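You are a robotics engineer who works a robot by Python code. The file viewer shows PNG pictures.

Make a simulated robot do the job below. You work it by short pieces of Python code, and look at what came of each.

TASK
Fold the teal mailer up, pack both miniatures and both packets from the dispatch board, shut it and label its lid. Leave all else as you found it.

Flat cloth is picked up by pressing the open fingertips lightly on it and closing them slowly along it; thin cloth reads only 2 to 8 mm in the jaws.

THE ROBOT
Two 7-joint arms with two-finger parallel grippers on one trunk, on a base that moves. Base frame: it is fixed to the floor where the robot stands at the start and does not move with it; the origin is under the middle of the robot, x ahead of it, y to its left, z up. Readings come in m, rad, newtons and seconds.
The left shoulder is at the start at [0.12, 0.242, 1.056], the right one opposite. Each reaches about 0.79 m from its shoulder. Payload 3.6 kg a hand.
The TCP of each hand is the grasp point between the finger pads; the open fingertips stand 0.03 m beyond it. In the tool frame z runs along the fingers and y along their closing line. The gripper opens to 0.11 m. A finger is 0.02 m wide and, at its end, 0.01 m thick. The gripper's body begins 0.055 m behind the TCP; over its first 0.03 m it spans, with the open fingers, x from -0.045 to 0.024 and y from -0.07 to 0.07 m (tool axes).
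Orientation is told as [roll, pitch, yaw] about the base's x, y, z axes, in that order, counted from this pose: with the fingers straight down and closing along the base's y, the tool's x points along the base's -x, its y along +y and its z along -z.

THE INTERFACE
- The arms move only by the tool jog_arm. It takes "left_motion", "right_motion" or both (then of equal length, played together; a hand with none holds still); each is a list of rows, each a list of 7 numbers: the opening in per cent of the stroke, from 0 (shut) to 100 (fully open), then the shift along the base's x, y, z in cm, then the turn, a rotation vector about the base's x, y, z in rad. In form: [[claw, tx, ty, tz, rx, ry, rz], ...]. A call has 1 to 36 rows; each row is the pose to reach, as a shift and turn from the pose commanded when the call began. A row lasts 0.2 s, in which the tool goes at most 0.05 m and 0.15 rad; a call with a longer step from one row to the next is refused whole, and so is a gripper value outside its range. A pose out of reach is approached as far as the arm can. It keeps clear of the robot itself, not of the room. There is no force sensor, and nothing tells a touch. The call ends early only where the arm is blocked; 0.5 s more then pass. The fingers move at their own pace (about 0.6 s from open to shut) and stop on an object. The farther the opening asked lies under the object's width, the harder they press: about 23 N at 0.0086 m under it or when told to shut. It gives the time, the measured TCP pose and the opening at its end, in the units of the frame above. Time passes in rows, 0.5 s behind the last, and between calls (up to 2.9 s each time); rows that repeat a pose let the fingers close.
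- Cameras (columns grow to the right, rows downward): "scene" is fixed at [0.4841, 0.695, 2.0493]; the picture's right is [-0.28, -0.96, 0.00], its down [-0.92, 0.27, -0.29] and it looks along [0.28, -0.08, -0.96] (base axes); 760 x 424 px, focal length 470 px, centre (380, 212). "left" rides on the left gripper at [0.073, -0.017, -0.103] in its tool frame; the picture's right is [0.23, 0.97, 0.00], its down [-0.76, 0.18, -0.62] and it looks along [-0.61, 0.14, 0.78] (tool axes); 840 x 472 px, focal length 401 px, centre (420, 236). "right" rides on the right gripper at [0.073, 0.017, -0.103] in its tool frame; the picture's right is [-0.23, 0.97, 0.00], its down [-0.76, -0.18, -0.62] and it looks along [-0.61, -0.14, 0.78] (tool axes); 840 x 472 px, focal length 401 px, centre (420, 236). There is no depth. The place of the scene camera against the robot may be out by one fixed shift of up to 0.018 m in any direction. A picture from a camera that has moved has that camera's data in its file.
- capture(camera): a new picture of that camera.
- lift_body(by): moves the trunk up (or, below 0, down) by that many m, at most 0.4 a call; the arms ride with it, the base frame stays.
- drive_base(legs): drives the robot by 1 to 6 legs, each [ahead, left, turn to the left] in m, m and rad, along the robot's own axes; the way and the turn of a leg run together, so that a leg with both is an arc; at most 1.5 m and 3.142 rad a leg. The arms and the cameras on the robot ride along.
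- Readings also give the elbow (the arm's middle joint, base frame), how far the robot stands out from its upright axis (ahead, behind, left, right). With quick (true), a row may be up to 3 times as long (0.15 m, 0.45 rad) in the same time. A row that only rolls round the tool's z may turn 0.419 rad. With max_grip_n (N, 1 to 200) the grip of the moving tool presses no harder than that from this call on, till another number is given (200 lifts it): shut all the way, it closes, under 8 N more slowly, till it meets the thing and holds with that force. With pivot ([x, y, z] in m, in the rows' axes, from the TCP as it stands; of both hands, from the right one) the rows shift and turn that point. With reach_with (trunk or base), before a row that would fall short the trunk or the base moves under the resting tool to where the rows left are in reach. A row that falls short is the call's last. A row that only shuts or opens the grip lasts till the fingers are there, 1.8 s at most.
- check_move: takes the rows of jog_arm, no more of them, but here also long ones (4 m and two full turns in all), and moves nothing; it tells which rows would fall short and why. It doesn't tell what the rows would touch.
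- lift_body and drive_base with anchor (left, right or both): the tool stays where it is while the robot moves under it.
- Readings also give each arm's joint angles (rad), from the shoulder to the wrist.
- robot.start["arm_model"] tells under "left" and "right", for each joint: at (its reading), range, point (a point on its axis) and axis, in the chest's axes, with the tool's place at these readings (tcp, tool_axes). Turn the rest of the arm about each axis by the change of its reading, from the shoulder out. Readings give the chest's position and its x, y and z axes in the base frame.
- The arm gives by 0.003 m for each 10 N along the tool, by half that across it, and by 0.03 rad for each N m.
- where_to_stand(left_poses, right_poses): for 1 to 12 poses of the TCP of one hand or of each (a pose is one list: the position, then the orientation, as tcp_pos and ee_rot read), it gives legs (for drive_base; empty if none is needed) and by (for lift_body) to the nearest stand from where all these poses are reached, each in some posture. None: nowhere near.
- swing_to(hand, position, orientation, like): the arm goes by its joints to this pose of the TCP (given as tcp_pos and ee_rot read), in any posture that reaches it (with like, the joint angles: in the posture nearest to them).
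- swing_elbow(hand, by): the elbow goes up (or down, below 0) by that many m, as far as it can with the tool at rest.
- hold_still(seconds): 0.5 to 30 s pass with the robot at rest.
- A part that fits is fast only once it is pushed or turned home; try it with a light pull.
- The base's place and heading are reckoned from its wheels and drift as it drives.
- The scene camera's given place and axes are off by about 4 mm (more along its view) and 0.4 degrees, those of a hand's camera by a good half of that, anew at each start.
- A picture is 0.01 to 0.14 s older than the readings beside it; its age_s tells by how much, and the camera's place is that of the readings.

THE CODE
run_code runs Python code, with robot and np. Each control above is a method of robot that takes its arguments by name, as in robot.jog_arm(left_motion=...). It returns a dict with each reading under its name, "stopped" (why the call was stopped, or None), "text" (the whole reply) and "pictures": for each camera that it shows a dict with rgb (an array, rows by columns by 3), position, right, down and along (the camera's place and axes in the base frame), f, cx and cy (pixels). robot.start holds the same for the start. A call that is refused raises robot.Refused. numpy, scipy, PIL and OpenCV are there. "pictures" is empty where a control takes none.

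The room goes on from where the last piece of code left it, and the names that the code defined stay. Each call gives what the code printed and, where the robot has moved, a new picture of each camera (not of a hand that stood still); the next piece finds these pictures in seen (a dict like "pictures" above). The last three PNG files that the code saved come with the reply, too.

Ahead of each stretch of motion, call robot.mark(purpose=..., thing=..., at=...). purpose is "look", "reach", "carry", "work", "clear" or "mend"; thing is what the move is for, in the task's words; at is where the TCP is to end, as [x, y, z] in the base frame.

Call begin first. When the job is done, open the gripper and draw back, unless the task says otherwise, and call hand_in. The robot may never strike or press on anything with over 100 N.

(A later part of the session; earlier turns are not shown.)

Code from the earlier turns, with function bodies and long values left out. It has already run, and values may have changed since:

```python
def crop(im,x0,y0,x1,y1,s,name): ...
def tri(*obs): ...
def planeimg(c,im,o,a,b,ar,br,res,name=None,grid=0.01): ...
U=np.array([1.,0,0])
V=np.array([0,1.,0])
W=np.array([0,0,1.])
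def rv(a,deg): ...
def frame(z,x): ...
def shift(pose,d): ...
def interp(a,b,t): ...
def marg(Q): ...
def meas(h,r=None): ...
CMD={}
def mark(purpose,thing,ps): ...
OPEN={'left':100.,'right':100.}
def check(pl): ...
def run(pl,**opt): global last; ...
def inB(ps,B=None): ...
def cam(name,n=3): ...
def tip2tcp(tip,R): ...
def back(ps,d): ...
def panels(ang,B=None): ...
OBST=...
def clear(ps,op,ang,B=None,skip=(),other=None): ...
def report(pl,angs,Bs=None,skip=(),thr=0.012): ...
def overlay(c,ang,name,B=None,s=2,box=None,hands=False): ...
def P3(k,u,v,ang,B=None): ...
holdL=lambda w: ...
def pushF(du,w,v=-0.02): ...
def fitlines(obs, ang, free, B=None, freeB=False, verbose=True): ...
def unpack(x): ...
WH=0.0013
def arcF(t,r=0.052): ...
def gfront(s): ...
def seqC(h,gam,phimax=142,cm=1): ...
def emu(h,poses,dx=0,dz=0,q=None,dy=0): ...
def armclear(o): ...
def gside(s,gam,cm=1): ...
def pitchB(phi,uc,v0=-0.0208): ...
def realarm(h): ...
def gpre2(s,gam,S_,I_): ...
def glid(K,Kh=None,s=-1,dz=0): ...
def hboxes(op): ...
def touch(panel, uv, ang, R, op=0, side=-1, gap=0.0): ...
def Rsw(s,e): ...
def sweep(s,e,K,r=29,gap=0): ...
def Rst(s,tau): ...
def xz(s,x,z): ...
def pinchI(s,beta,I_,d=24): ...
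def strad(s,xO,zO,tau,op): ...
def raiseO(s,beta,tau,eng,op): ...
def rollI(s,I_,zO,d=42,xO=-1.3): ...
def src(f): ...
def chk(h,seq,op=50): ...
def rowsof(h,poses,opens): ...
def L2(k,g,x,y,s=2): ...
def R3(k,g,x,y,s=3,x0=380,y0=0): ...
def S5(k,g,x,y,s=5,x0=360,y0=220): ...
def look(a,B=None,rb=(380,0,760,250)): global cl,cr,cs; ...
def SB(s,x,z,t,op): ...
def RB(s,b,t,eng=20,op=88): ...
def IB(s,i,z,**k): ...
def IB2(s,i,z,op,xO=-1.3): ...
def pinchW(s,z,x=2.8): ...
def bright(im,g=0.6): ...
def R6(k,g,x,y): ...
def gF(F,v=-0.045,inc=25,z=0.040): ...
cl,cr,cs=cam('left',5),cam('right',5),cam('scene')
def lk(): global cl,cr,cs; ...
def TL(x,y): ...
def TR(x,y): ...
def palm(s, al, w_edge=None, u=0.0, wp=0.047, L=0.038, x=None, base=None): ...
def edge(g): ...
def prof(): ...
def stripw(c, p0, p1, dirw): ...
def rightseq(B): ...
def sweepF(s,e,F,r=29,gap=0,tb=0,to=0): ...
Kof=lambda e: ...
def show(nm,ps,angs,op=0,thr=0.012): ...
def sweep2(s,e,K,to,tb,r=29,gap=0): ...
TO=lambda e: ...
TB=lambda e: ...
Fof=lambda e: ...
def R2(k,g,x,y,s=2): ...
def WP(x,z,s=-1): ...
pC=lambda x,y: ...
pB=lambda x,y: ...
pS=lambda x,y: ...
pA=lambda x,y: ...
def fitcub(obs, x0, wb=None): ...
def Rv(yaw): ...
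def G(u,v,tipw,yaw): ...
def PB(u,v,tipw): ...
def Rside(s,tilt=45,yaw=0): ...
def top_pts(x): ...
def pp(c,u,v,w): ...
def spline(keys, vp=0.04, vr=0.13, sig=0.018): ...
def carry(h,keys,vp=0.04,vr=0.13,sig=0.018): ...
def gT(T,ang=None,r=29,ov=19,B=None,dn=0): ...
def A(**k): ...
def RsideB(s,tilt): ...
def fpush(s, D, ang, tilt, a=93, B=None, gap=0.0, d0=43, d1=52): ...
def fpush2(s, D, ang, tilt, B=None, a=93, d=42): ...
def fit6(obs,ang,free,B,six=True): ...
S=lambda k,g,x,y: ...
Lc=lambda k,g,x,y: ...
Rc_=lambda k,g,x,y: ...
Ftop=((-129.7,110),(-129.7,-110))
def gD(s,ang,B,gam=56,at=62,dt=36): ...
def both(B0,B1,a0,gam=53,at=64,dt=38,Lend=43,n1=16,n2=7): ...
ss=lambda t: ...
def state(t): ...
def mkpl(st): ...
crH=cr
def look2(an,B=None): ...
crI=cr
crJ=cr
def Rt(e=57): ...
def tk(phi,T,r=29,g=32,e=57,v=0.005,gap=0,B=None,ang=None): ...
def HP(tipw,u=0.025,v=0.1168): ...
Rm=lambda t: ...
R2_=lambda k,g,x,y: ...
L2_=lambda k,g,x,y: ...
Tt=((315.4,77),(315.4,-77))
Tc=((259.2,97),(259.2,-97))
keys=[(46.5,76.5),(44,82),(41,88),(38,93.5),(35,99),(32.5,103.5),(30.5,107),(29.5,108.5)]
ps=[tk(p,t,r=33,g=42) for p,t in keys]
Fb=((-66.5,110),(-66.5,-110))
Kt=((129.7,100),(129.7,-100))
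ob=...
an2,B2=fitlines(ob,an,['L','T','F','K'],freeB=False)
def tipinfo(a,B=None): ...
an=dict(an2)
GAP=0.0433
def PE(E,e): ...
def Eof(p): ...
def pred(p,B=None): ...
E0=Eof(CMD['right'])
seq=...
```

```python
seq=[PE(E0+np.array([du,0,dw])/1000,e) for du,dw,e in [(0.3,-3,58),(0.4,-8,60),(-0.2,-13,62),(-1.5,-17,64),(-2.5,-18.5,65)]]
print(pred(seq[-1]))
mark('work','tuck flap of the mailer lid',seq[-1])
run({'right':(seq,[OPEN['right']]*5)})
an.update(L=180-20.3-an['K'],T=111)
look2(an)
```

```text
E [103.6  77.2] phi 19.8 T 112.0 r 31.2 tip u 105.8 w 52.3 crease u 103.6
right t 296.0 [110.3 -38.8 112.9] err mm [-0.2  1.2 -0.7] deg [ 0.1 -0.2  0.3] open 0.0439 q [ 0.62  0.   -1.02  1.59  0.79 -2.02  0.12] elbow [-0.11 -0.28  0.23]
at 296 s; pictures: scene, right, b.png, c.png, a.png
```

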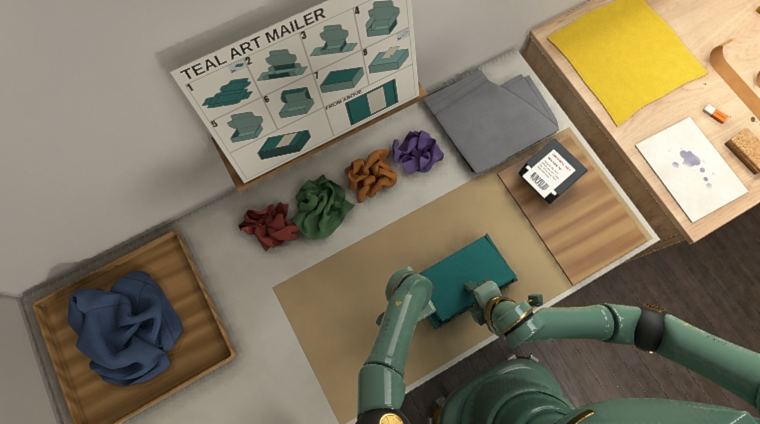

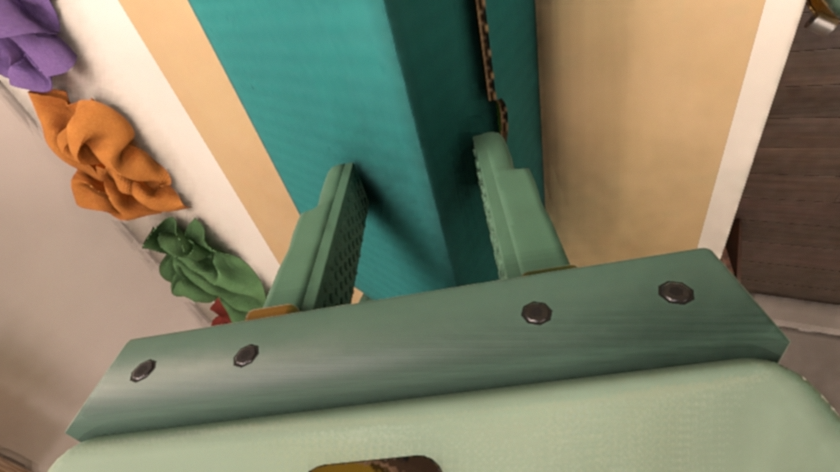

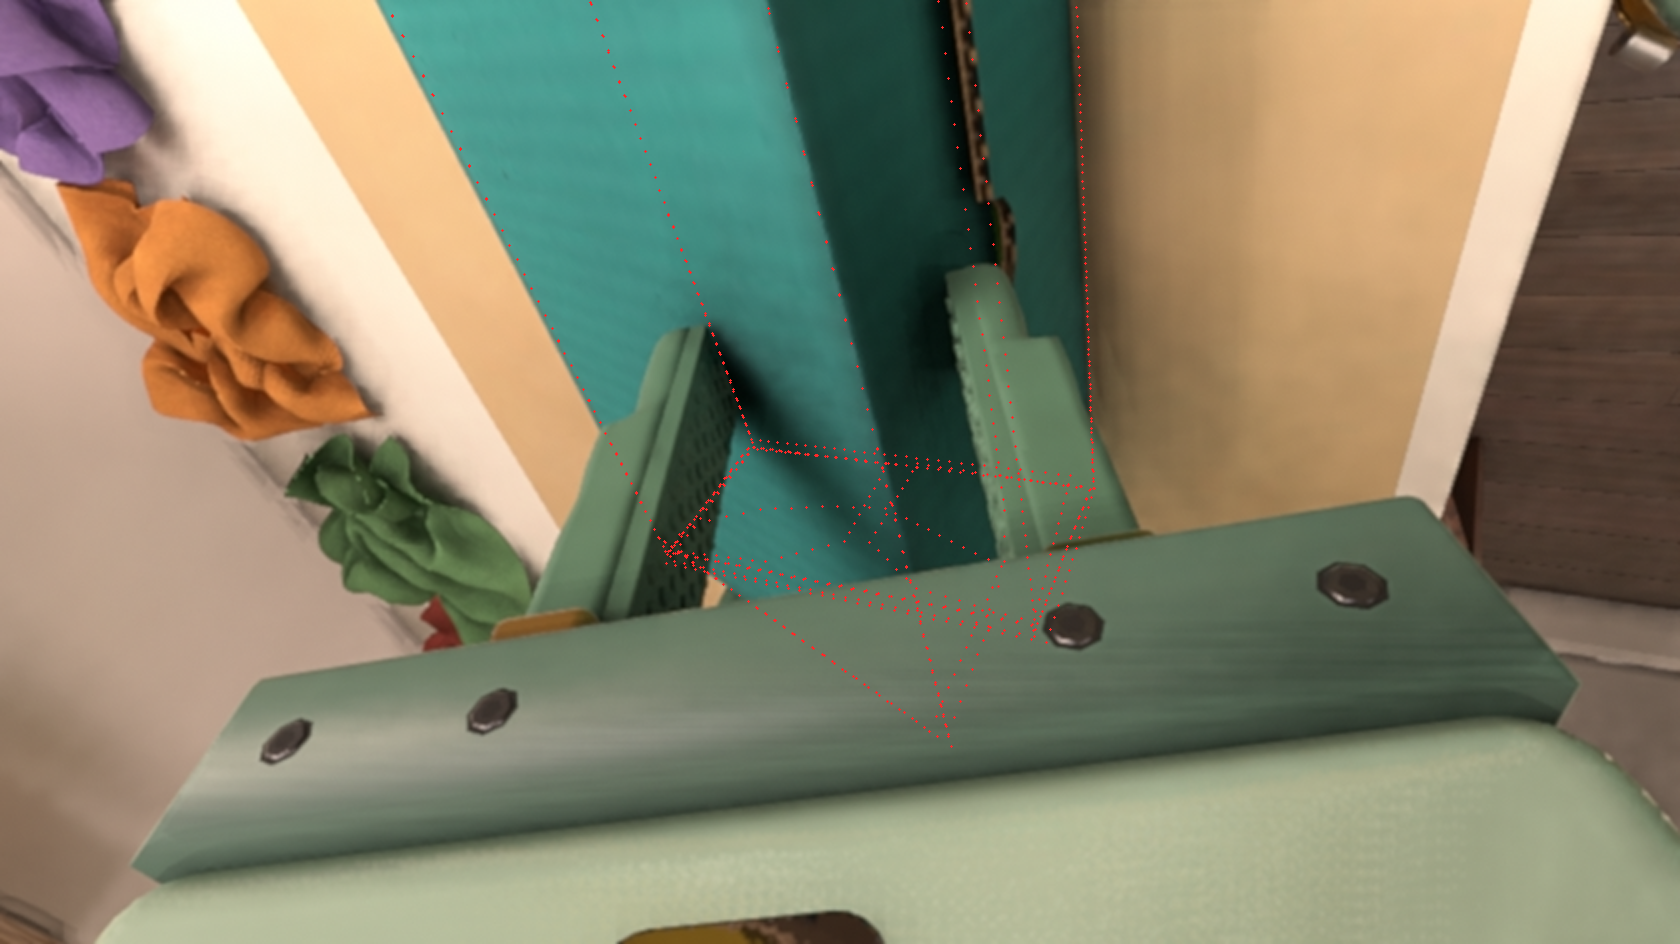

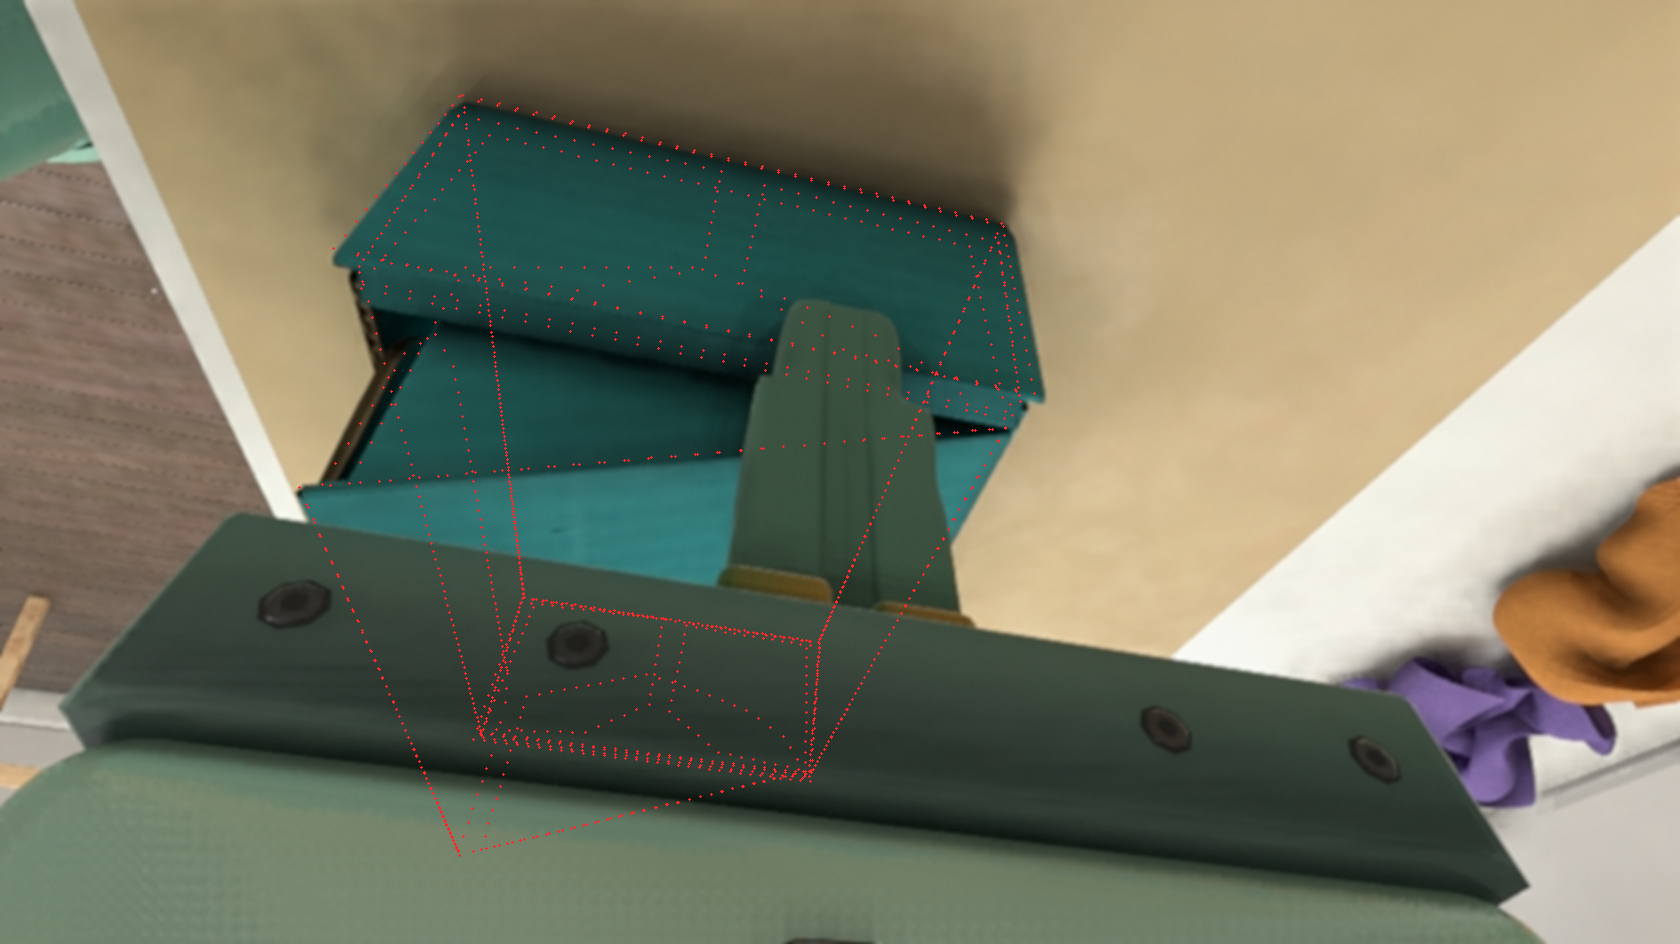

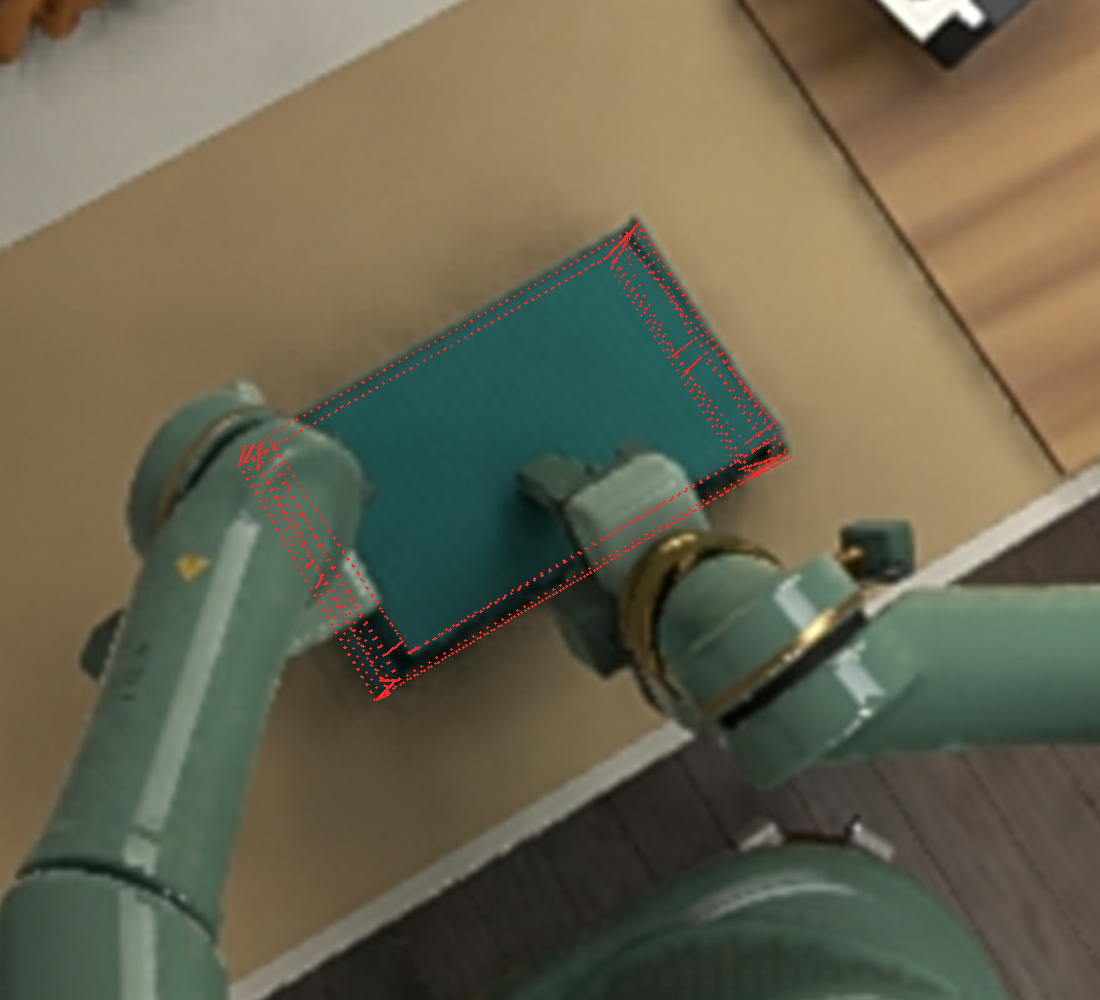

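```python
GAP=0.0438
seq=[PE([u/1000,E0[1],w/1000],65) for u,w in [(100.5,76.8),(94,75.5),(89,73),(87,66),(86.5,57),(86.5,50),(86.5,46.5),(86.5,45.8)]]
for p in seq: print(pred(p))
mark('work','mailer lid',seq[-1])
run({'right':(seq,[OPEN['right']]*len(seq))})
an.update(L=90.5-an['K']+90,T=91)
look2(an)
```

```text
E [100.5  76.8] phi 19.1 T 106.5 r 30.2 tip u 100.5 w 50.8 crease u 103.1
E [94.  75.5] phi 17.1 T 93.8 r 28.2 tip u 88.7 w 47.9 crease u 101.7
E [89. 73.] phi 14.9 T 83.0 r 27.3 tip u 79.3 w 45.7 crease u 100.3
E [87. 66.] phi 10.8 T 77.2 r 25.3 tip u 75.7 w 37.2 crease u 98.2
E [86.5 57. ] phi 5.6 T 72.2 r 22.6 tip u 74.2 w 25.7 crease u 96.6
E [86.5 50. ] phi 1.6 T 67.4 r 20.5 tip u 72.9 w 16.9 crease u 96.0
E [86.5 46.5] phi -0.4 T 64.2 r 19.5 tip u 71.8 w 12.8 crease u 95.9
E [86.5 45.8] phi -0.8 T 63.5 r 19.4 tip u 71.6 w 12.0 crease u 96.0
right t 297.8 [ 94.3 -38.7  83. ] err mm [0.7 1.3 0.8] deg [ 0.2 -0.3  0.2] open 0.0418 q [ 0.58  0.03 -1.08  1.58  0.72 -1.93  0.13] elbow [-0.12 -0.29  0.22]
at 298 s; pictures: scene, right, b.png, c.png, a.png
```

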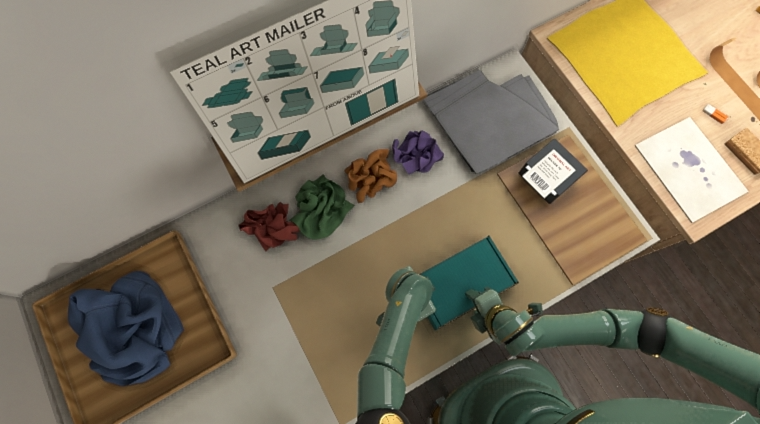

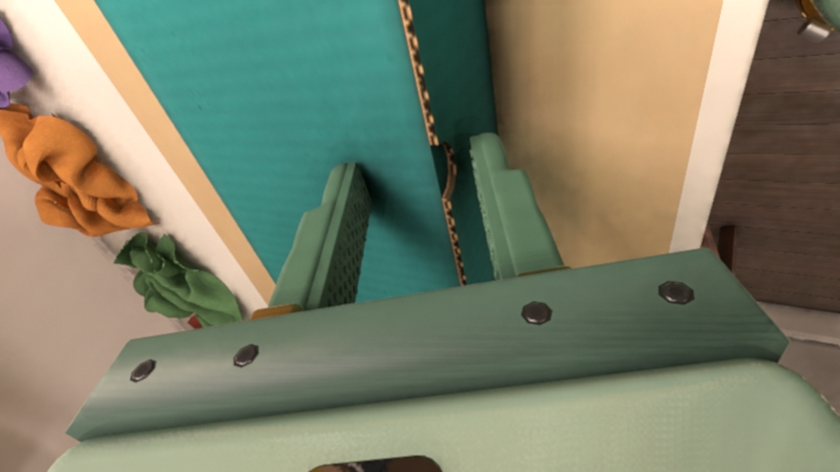

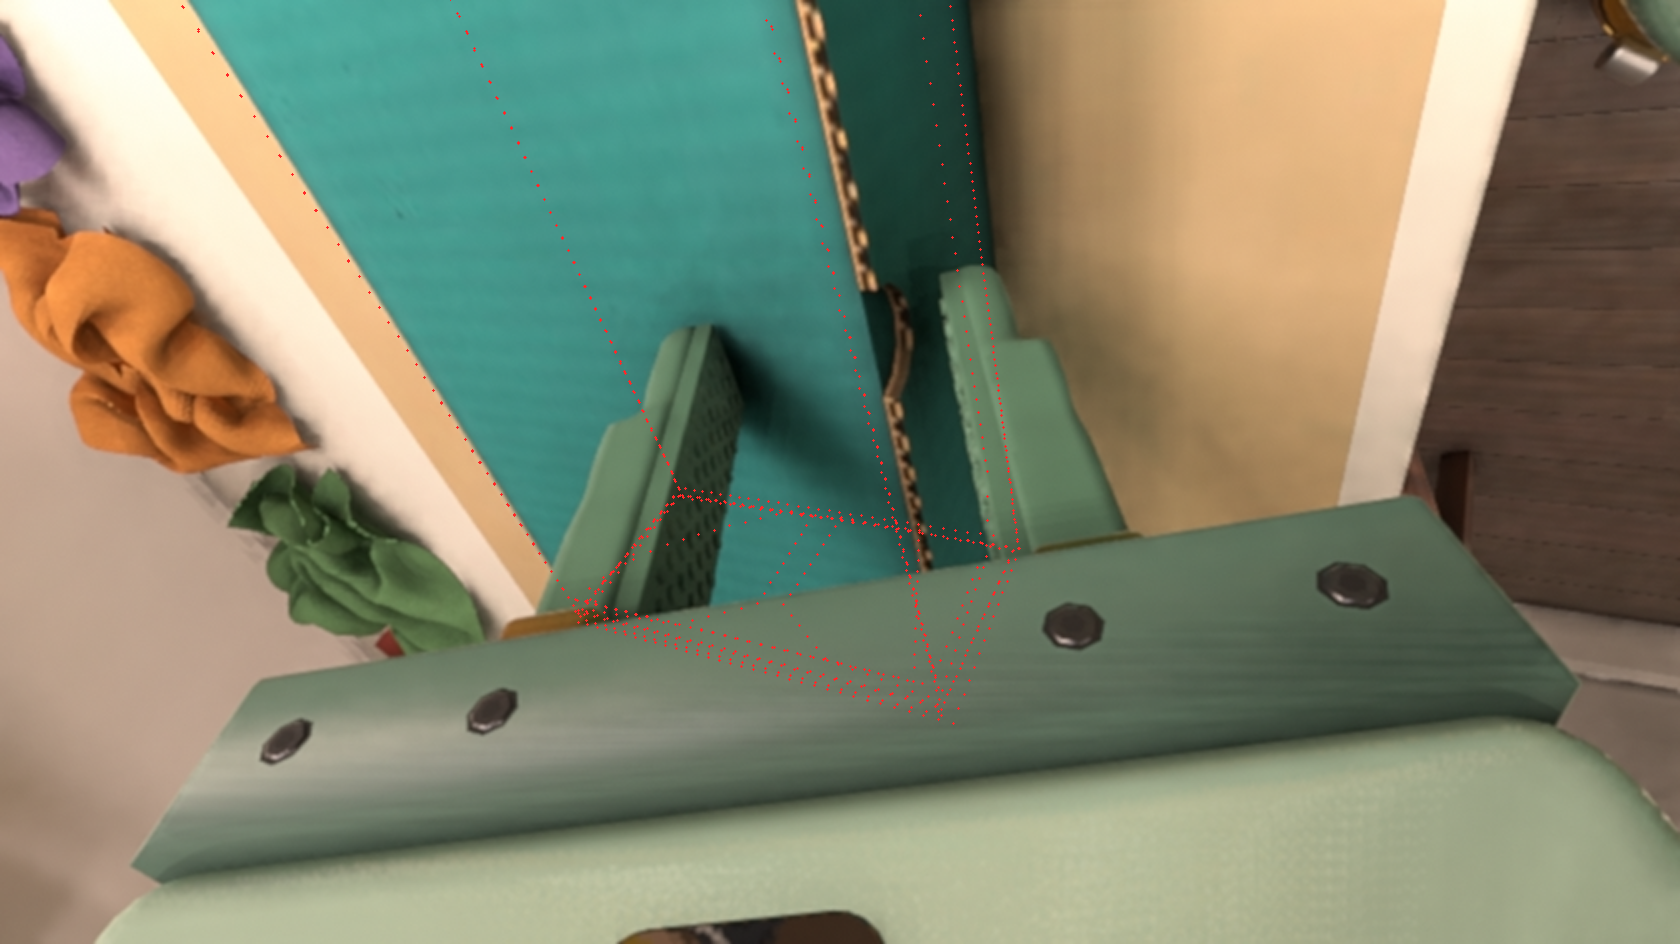

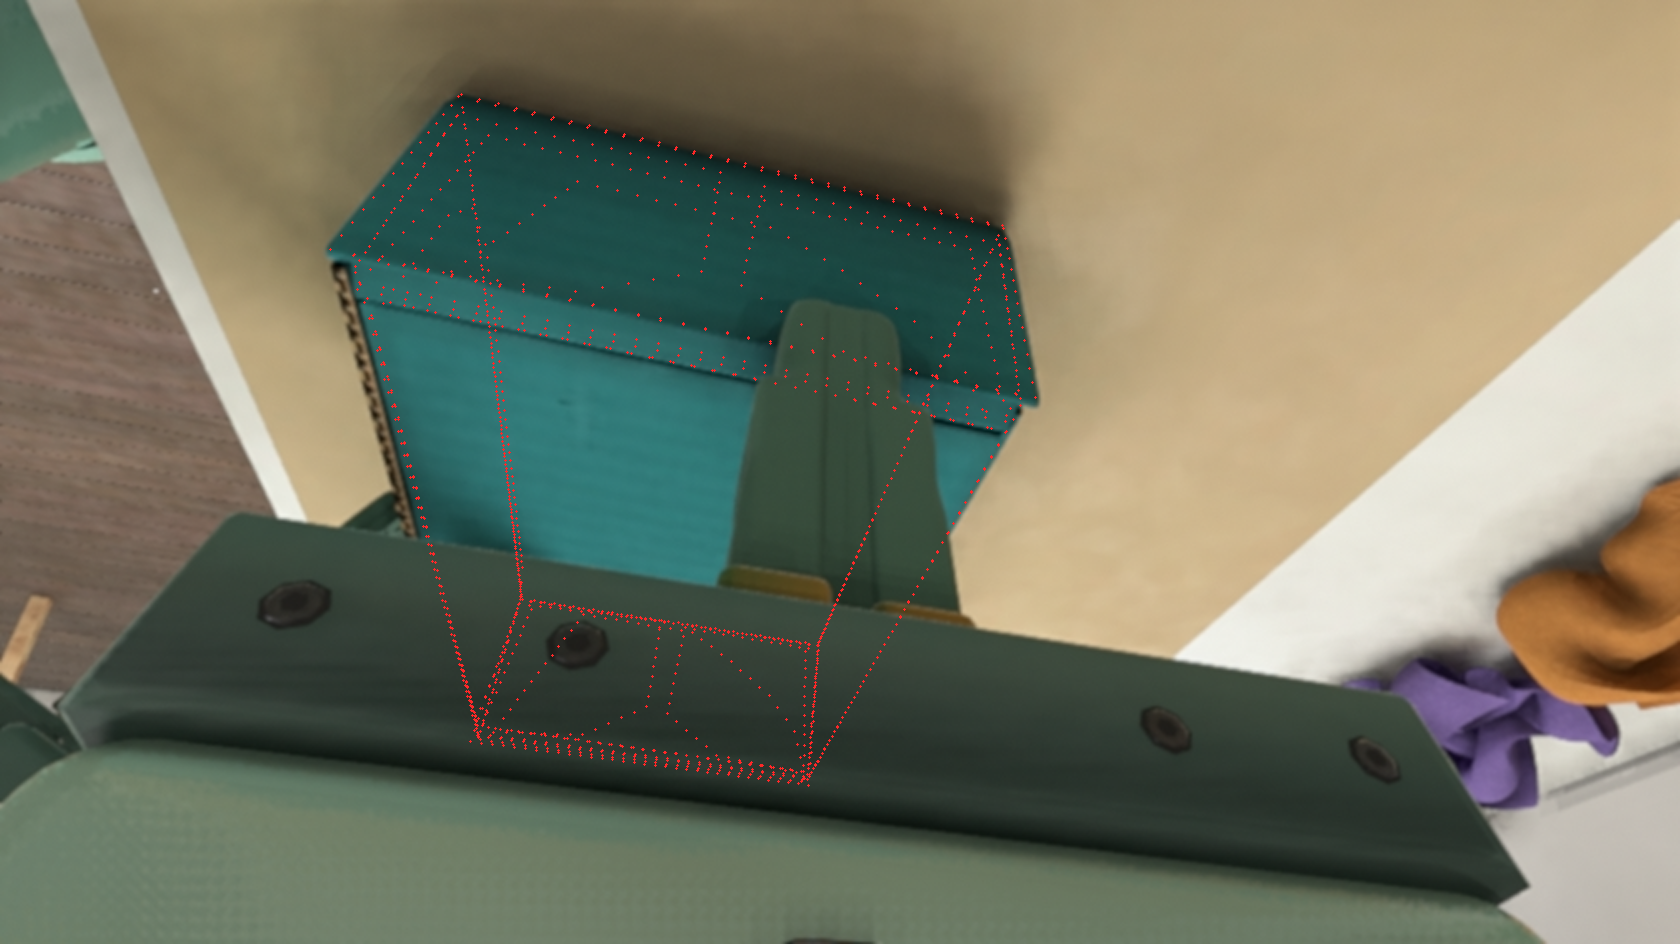

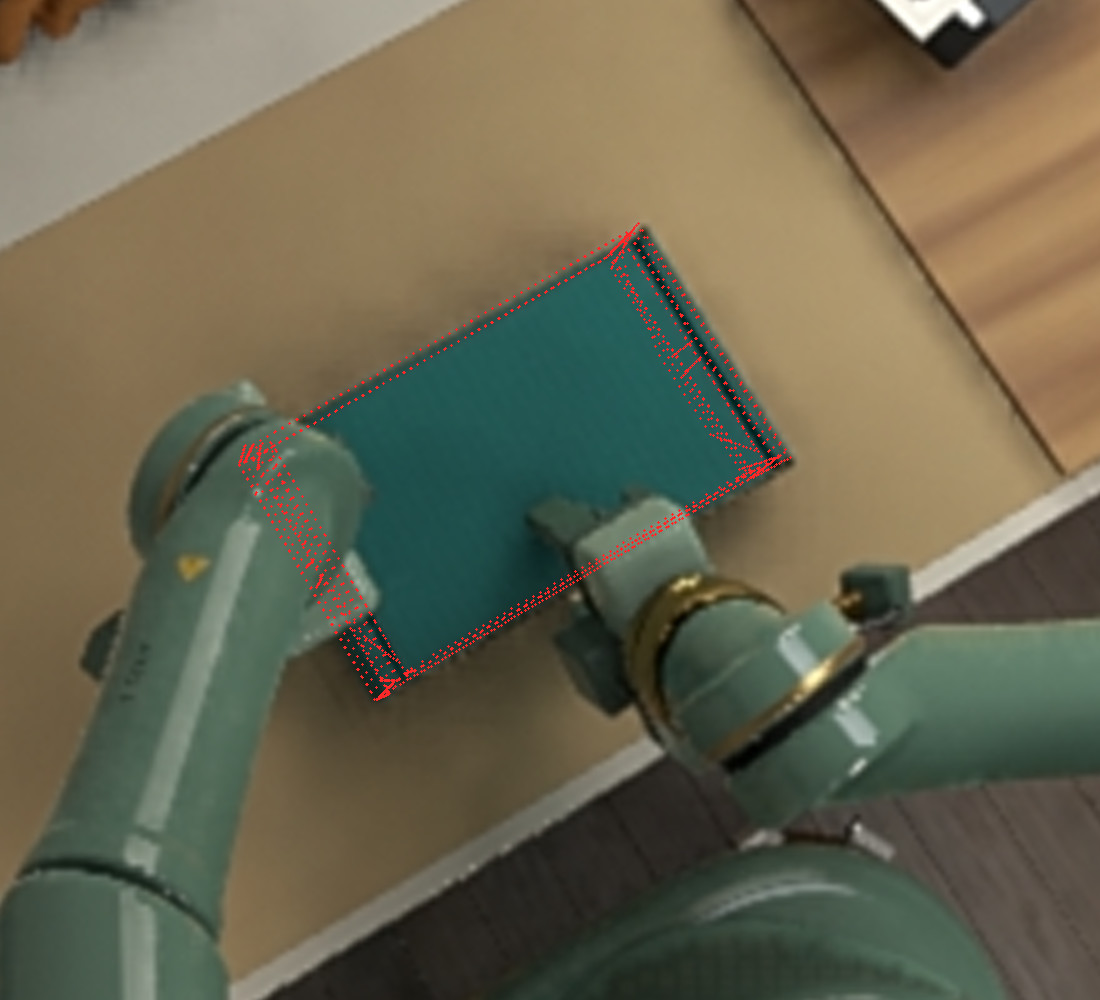

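```python
clA=cl
p0=CMD['right']
mark('clear','mailer lid',shift(p0,[0,0,0.015]))
run({'right':([shift(p0,[-0.0005,0,0.004]),shift(p0,[-0.001,0,0.011]),shift(p0,[-0.001,0,0.015])],[OPEN['right']]*3)})
lk()
im=np.vstack([clA['rgb'][110:280,150:540],cl['rgb'][110:280,150:540]])
crop(bright(im,0.7),0,0,390,340,4,'a.png')
```

```text
right t 298.8 [ 94.5 -40.4  96.6] err mm [ 1.9 -0.4 -0.6] deg [ 0.2 -0.   0.4] open 0.0418 q [ 0.58  0.02 -1.04  1.61  0.75 -2.    0.13] elbow [-0.12 -0.29  0.21]
at 299 s; pictures: scene, right, a.png
```

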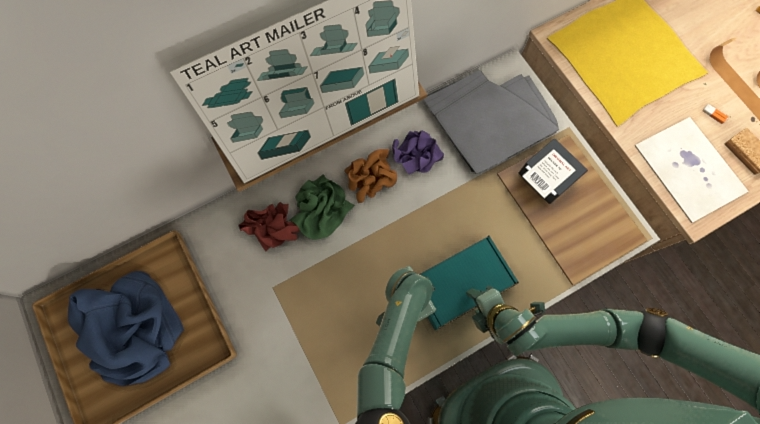

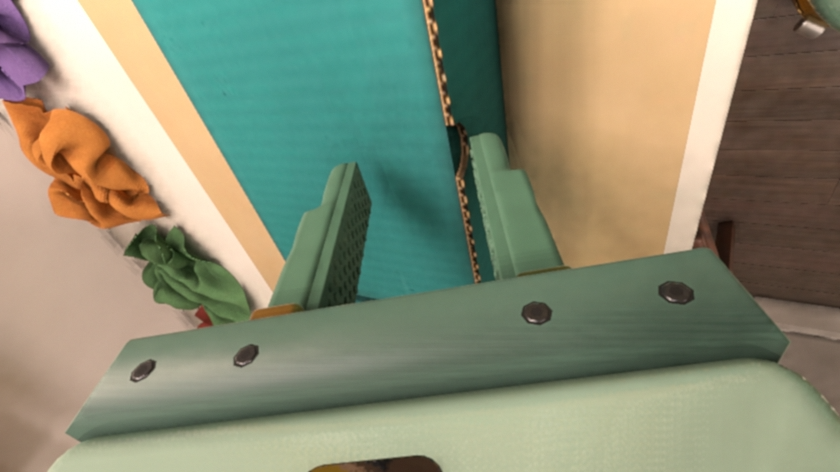

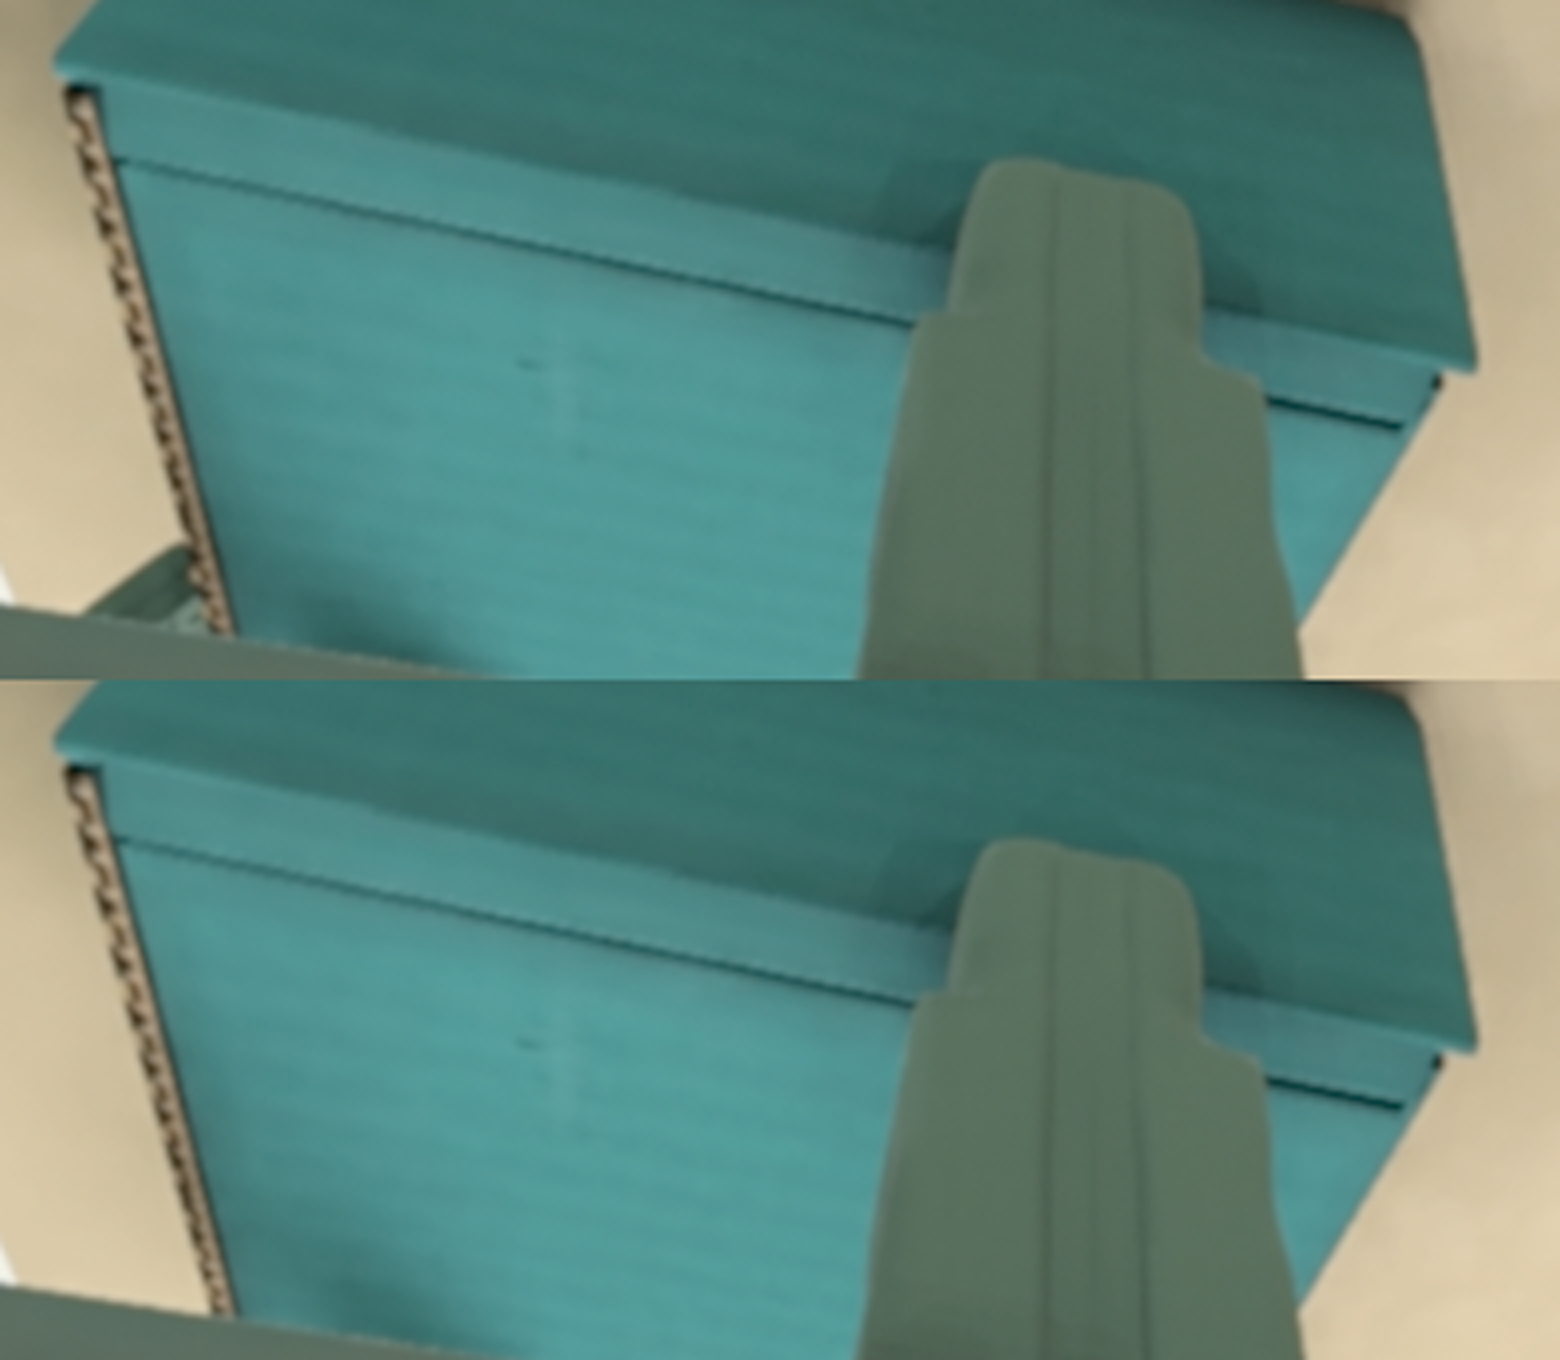

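```python
pI=lambda x,y:(crI,x/6,150+y/6)
cs=cam('scene',8);pS=lambda x,y:(cs,500+x/8,120+y/8)
NO=tri(pI(862,254),pS(353,626));FO=tri(pI(1440,280),pS(179,452),(crH,167/2,371/2),(crJ,456/2,286/2));NR=tri(pI(255,472),pS(607,402));FR=tri(pI(890,466),pS(430,230))
for n_,p in zip('NO FO NR FR'.split(),(NO,FO,NR,FR)): print(n_,p[0]*1000,p[1])
print('w',np.linalg.norm(NO[0]-FO[0]),np.linalg.norm(NR[0]-FR[0]),'l',np.linalg.norm(NO[0]-NR[0]),np.linalg.norm(FO[0]-FR[0]))
print('bar near',tri(pI(600,305),pS(432,604)),tri(pI(565,322),pS(457,583)))
crop(bright(crJ['rgb'],0.8),60,110,250,230,8,'a.png')
crop(bright(crH['rgb'],1.3),0,110,120,220,9,'b.png')
planeimg(cs,cs['rgb'],[0,0,0.082],-V,U,(0.29,0.50),(0.20,0.38),0.0002,'c.png',grid=0.01)
print(crH['position'],crI['position'],crJ['position'])
```

```text
NO [ 234.9 -327.9   82.1] [0.0004, 0.0004]
FO [ 310.2 -313.7   83.1] [0.0008, 0.0005, 0.0014, 0.0003]
NR [ 257.7 -441.9   83.1] [0.0009, 0.0009]
FR [ 333.6 -426.4   85.8] [0.0004, 0.0004]
w 0.0766337393058697 0.0775135472030535 l 0.1162619456228047 0.11513531169888762
bar near (array([ 0.229, -0.354,  0.082]), [0.0003, 0.0003]) (array([ 0.232, -0.364,  0.082]), [0.0016, 0.0016])
[ 0.063 -0.219  0.195] [ 0.022 -0.119  0.144] [ 0.012 -0.116  0.032]
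at 299 s; pictures: a.png, b.png, c.png
```

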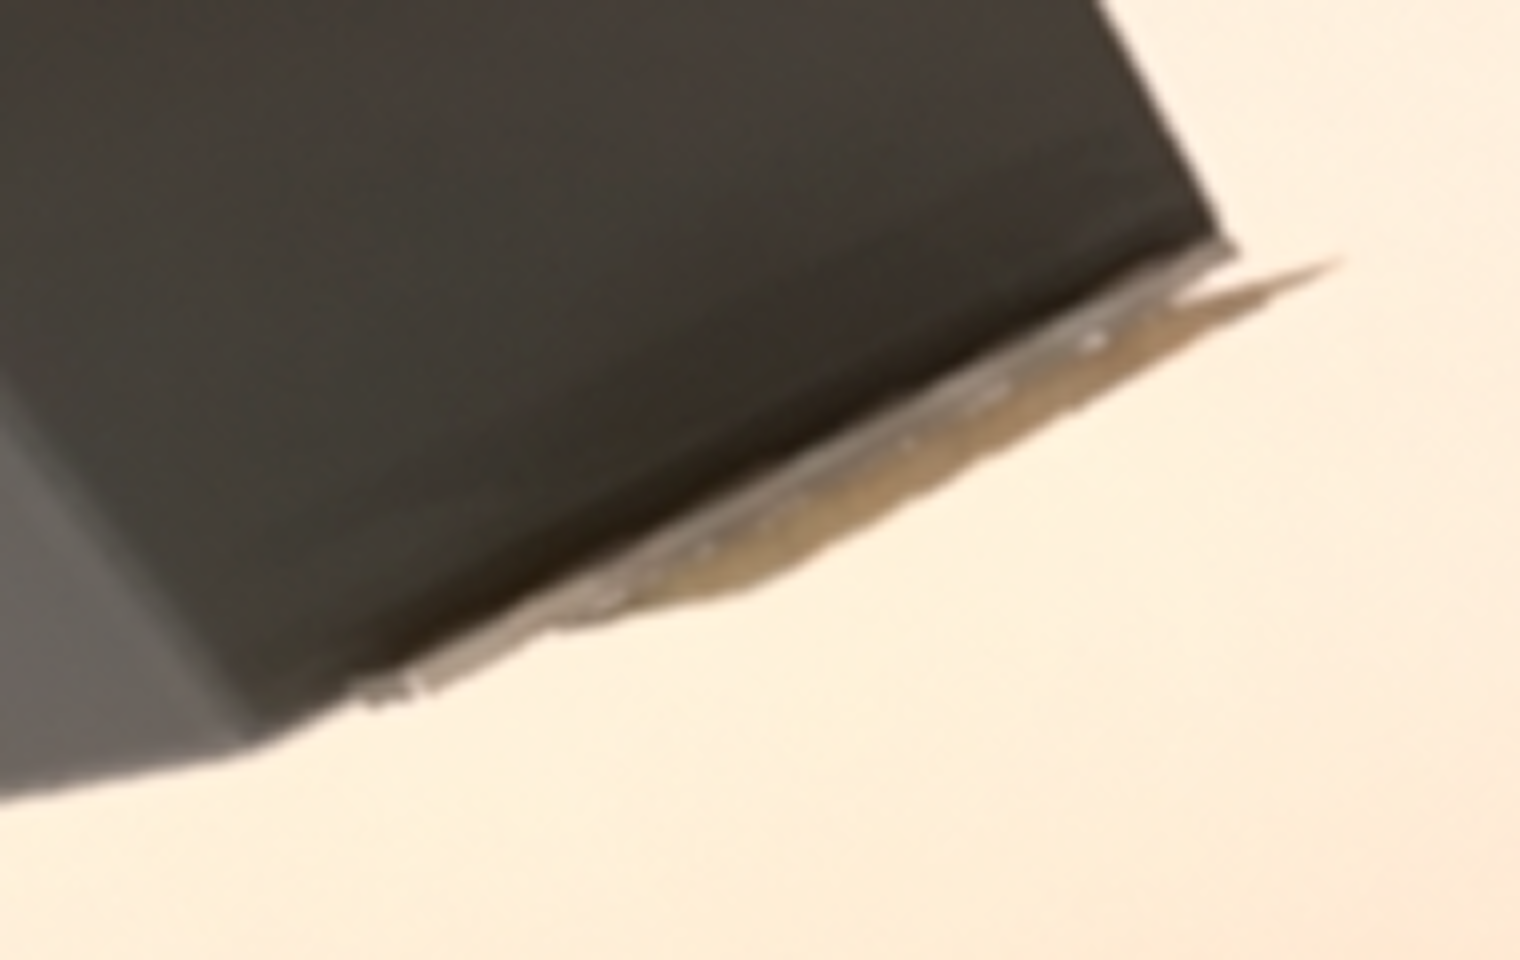

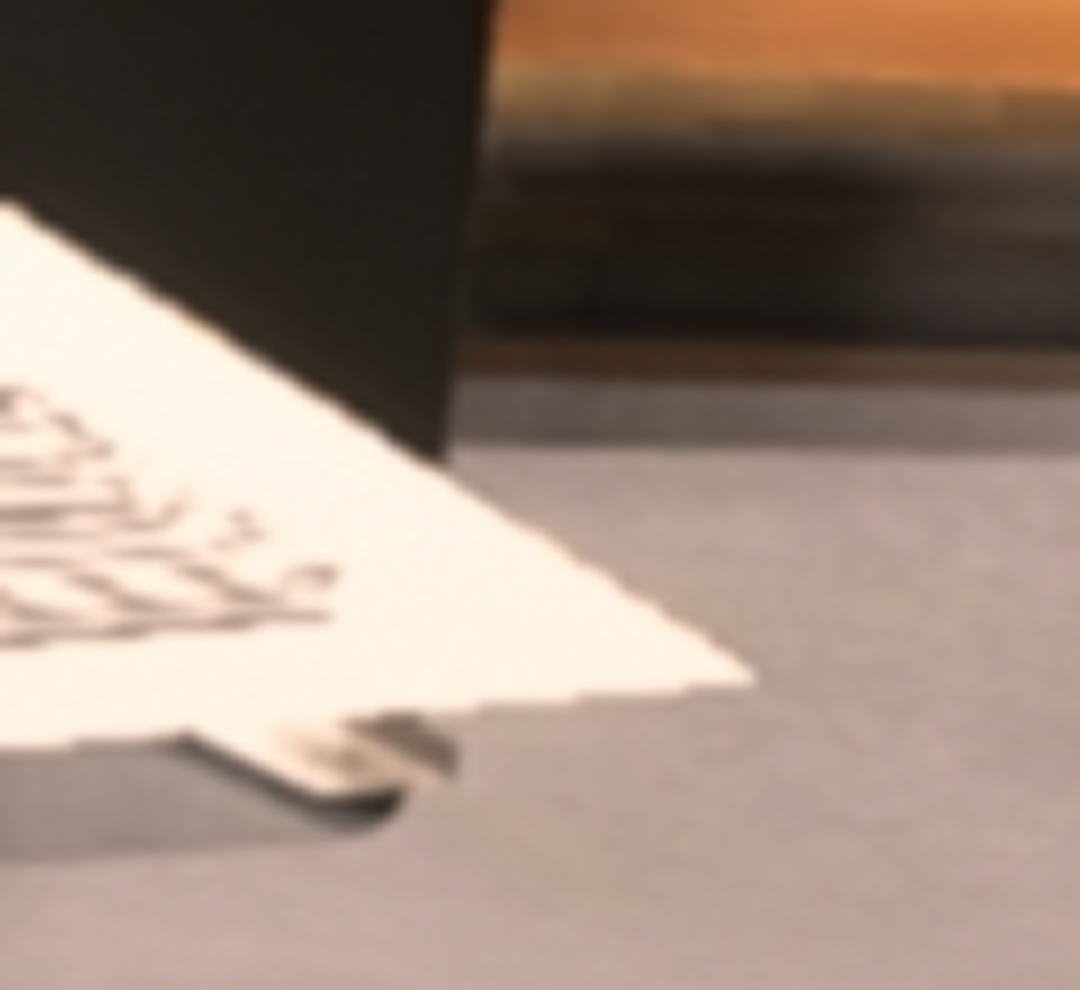

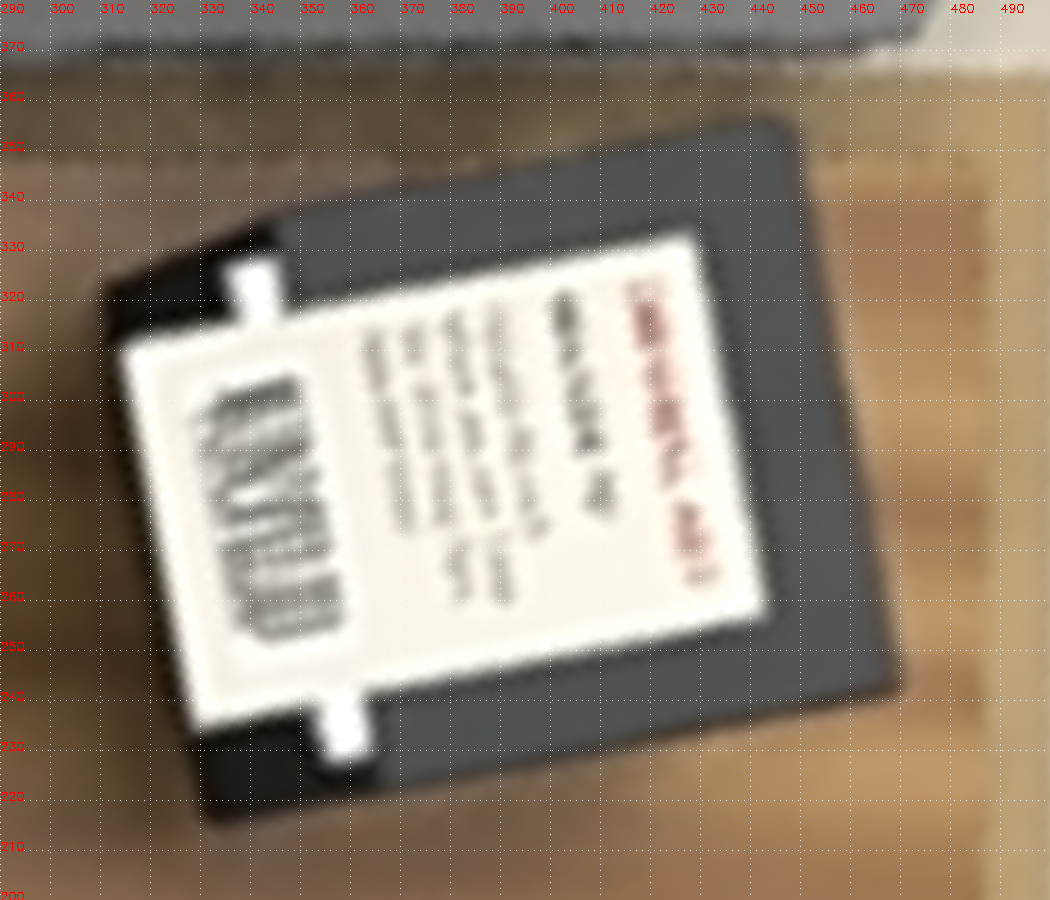

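```python
# refit the shut box
ob=[L2_('Ol',(-66.5,175.9),327,251),L2_('Ol',(66.5,175.9),1040,405),L2_('F',Ftop,340,270),L2_('F',Ftop,408,530),R2_('F',Ftop,856,5),R2_('F',Ftop,955,555),R2_('K',Kt,264,5),R2_('K',Kt,566,525),R2_('F',Fb,992,5),R2_('F',Fb,1015,300)]
lk()
ob=[(cl if o[0]['position'][1]>0 else cr,)+o[1:] for o in ob]
an.update(F=90,K=90,L=90,T=90,Dl=89,Dr=89)
an,BX=fitlines(ob,an,['F','K'],freeB=True);an['L']=180-an['K']
OBST['disp']=np.array([[0.224,0.36],[-0.475,-0.345],[0,0.082]])
lyaw=10.9;LO=np.array([0.2725,-0.3208,0.0826])
def Lframe(O,head,tilt=0):
    # label frame: x along its length from the free end, y across, z up
    return (np.array(O,float),rv(W,head)@rv(V,tilt))
LD=Lframe(LO,lyaw-90)
def gl_(Lf,psi=50,l=0.012,m=-0.006):
    p=np.radians(psi);R=frame([np.cos(p),np.sin(p),0],[np.sin(p),-np.cos(p),0]);return inB(tip2tcp([l,m,0],R),Lf)
g=gl_(LD);pre=back(g,0.05);r0=CMD['right'];Rm=lambda t:interp(r0,pre,t)[1]
keysR=[(tip2tcp([0.105,-0.07,0.095],Rm(0.05)),38),(tip2tcp([0.135,-0.17,0.12],Rm(0.35)),30),(tip2tcp([0.175,-0.26,0.108],Rm(0.75)),24),(back(g,0.075),24),(pre,24)]
pl=carry('right',keysR,vp=0.035,sig=0.014)
report(pl,an,thr=0.03)
byaw=np.degrees(np.arctan2(BX[1][1,0],BX[1][0,0]))
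def LB(h=0.012,tilt=None,u=-0.0585,v=-0.017):
    tilt=np.degrees(np.arcsin(h/0.115)) if tilt is None else tilt
    return Lframe(BX[0]+BX[1]@[u,v,0.0657+h],byaw,tilt)
seq=[r0]+pl['right'][0]+[g,shift(g,[0,0.02,0.03]),gl_(LB(0.05,0)),gl_(LB(0.014))]
o=emu('right',seq);Q=np.array([x[0] for x in o]);print('err %.4f'%max(x[1] for x in o),'marg %.2f'%marg(Q).min(),Q[-1].round(2),armclear(o))
show('grasp',[g,gl_(LB(0.014))],[an,an],2,0.04)
check(pl)
overlay(cs,an,'a.png',s=5,box=(360,190,580,390));overlay(cr,an,'b.png')
```

```text
{'F': 89.8, 'K': 88.0} [157.5 -46.4   0. ] -1.02 [ 3.7 -1.3 -7.1 -0.9 -0.3 -0.5 -0.1  0.9  0.9 -1.1  0.4 -0.1]
right 12 {'F': (7.6, 'tip+', 0), 'L': (11.6, 'tip+', 0), 'T': (11.6, 'tip+', 0), 'Sr': (19.9, 'wrist', 10), 'EFr': (20.3, 'wrist', 10), 'Or': (17.4, 'wrist', 10), 'Ir': (25.1, 'wrist', 10), 'table': (16.6, 'body', 11), 'board': (6.7, 'body', 11), 'disp': (27.1, 'tip+', 11)}
err 0.0000 marg 0.42 [ 0.87  0.55 -1.9   1.54 -1.3  -0.85  1.24] {'racks': (0.441, 0), 'blue': (0.463, 0), 'disp': (0.153, 25), 'board': (0.06, 25), 'table': (0.047, 25)}
grasp [ 243. -319.   83.] {'base': (38.3, 'wrist'), 'F': (20.4, 'wrist'), 'L': (30.3, 'wrist'), 'T': (34.7, 'wrist'), 'EFr': (20.4, 'wrist'), 'Or': (17.4, 'wrist'), 'Sr': (20.0, 'wrist'), 'Ir': (25.1, 'wrist'), 'Dr': (33.4, 'wrist'), 'table': (16.6, 'body'), 'board': (6.6, 'body'), 'disp': (2.5, 'tip+')}
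grasp [ 91. -91.  81.] {'base': (27.9, 'body'), 'F': (-0.5, 'fin+'), 'L': (-0.6, 'fin+'), 'T': (-1.2, 'fin+'), 'EFr': (18.3, 'body'), 'Or': (19.1, 'body'), 'Sr': (20.1, 'body'), 'Ir': (20.3, 'body'), 'Dr': (29.5, 'body'), 'table': (17.1, 'body')}
every row is in reach
at 299 s; pictures: scene, a.png, b.png
```

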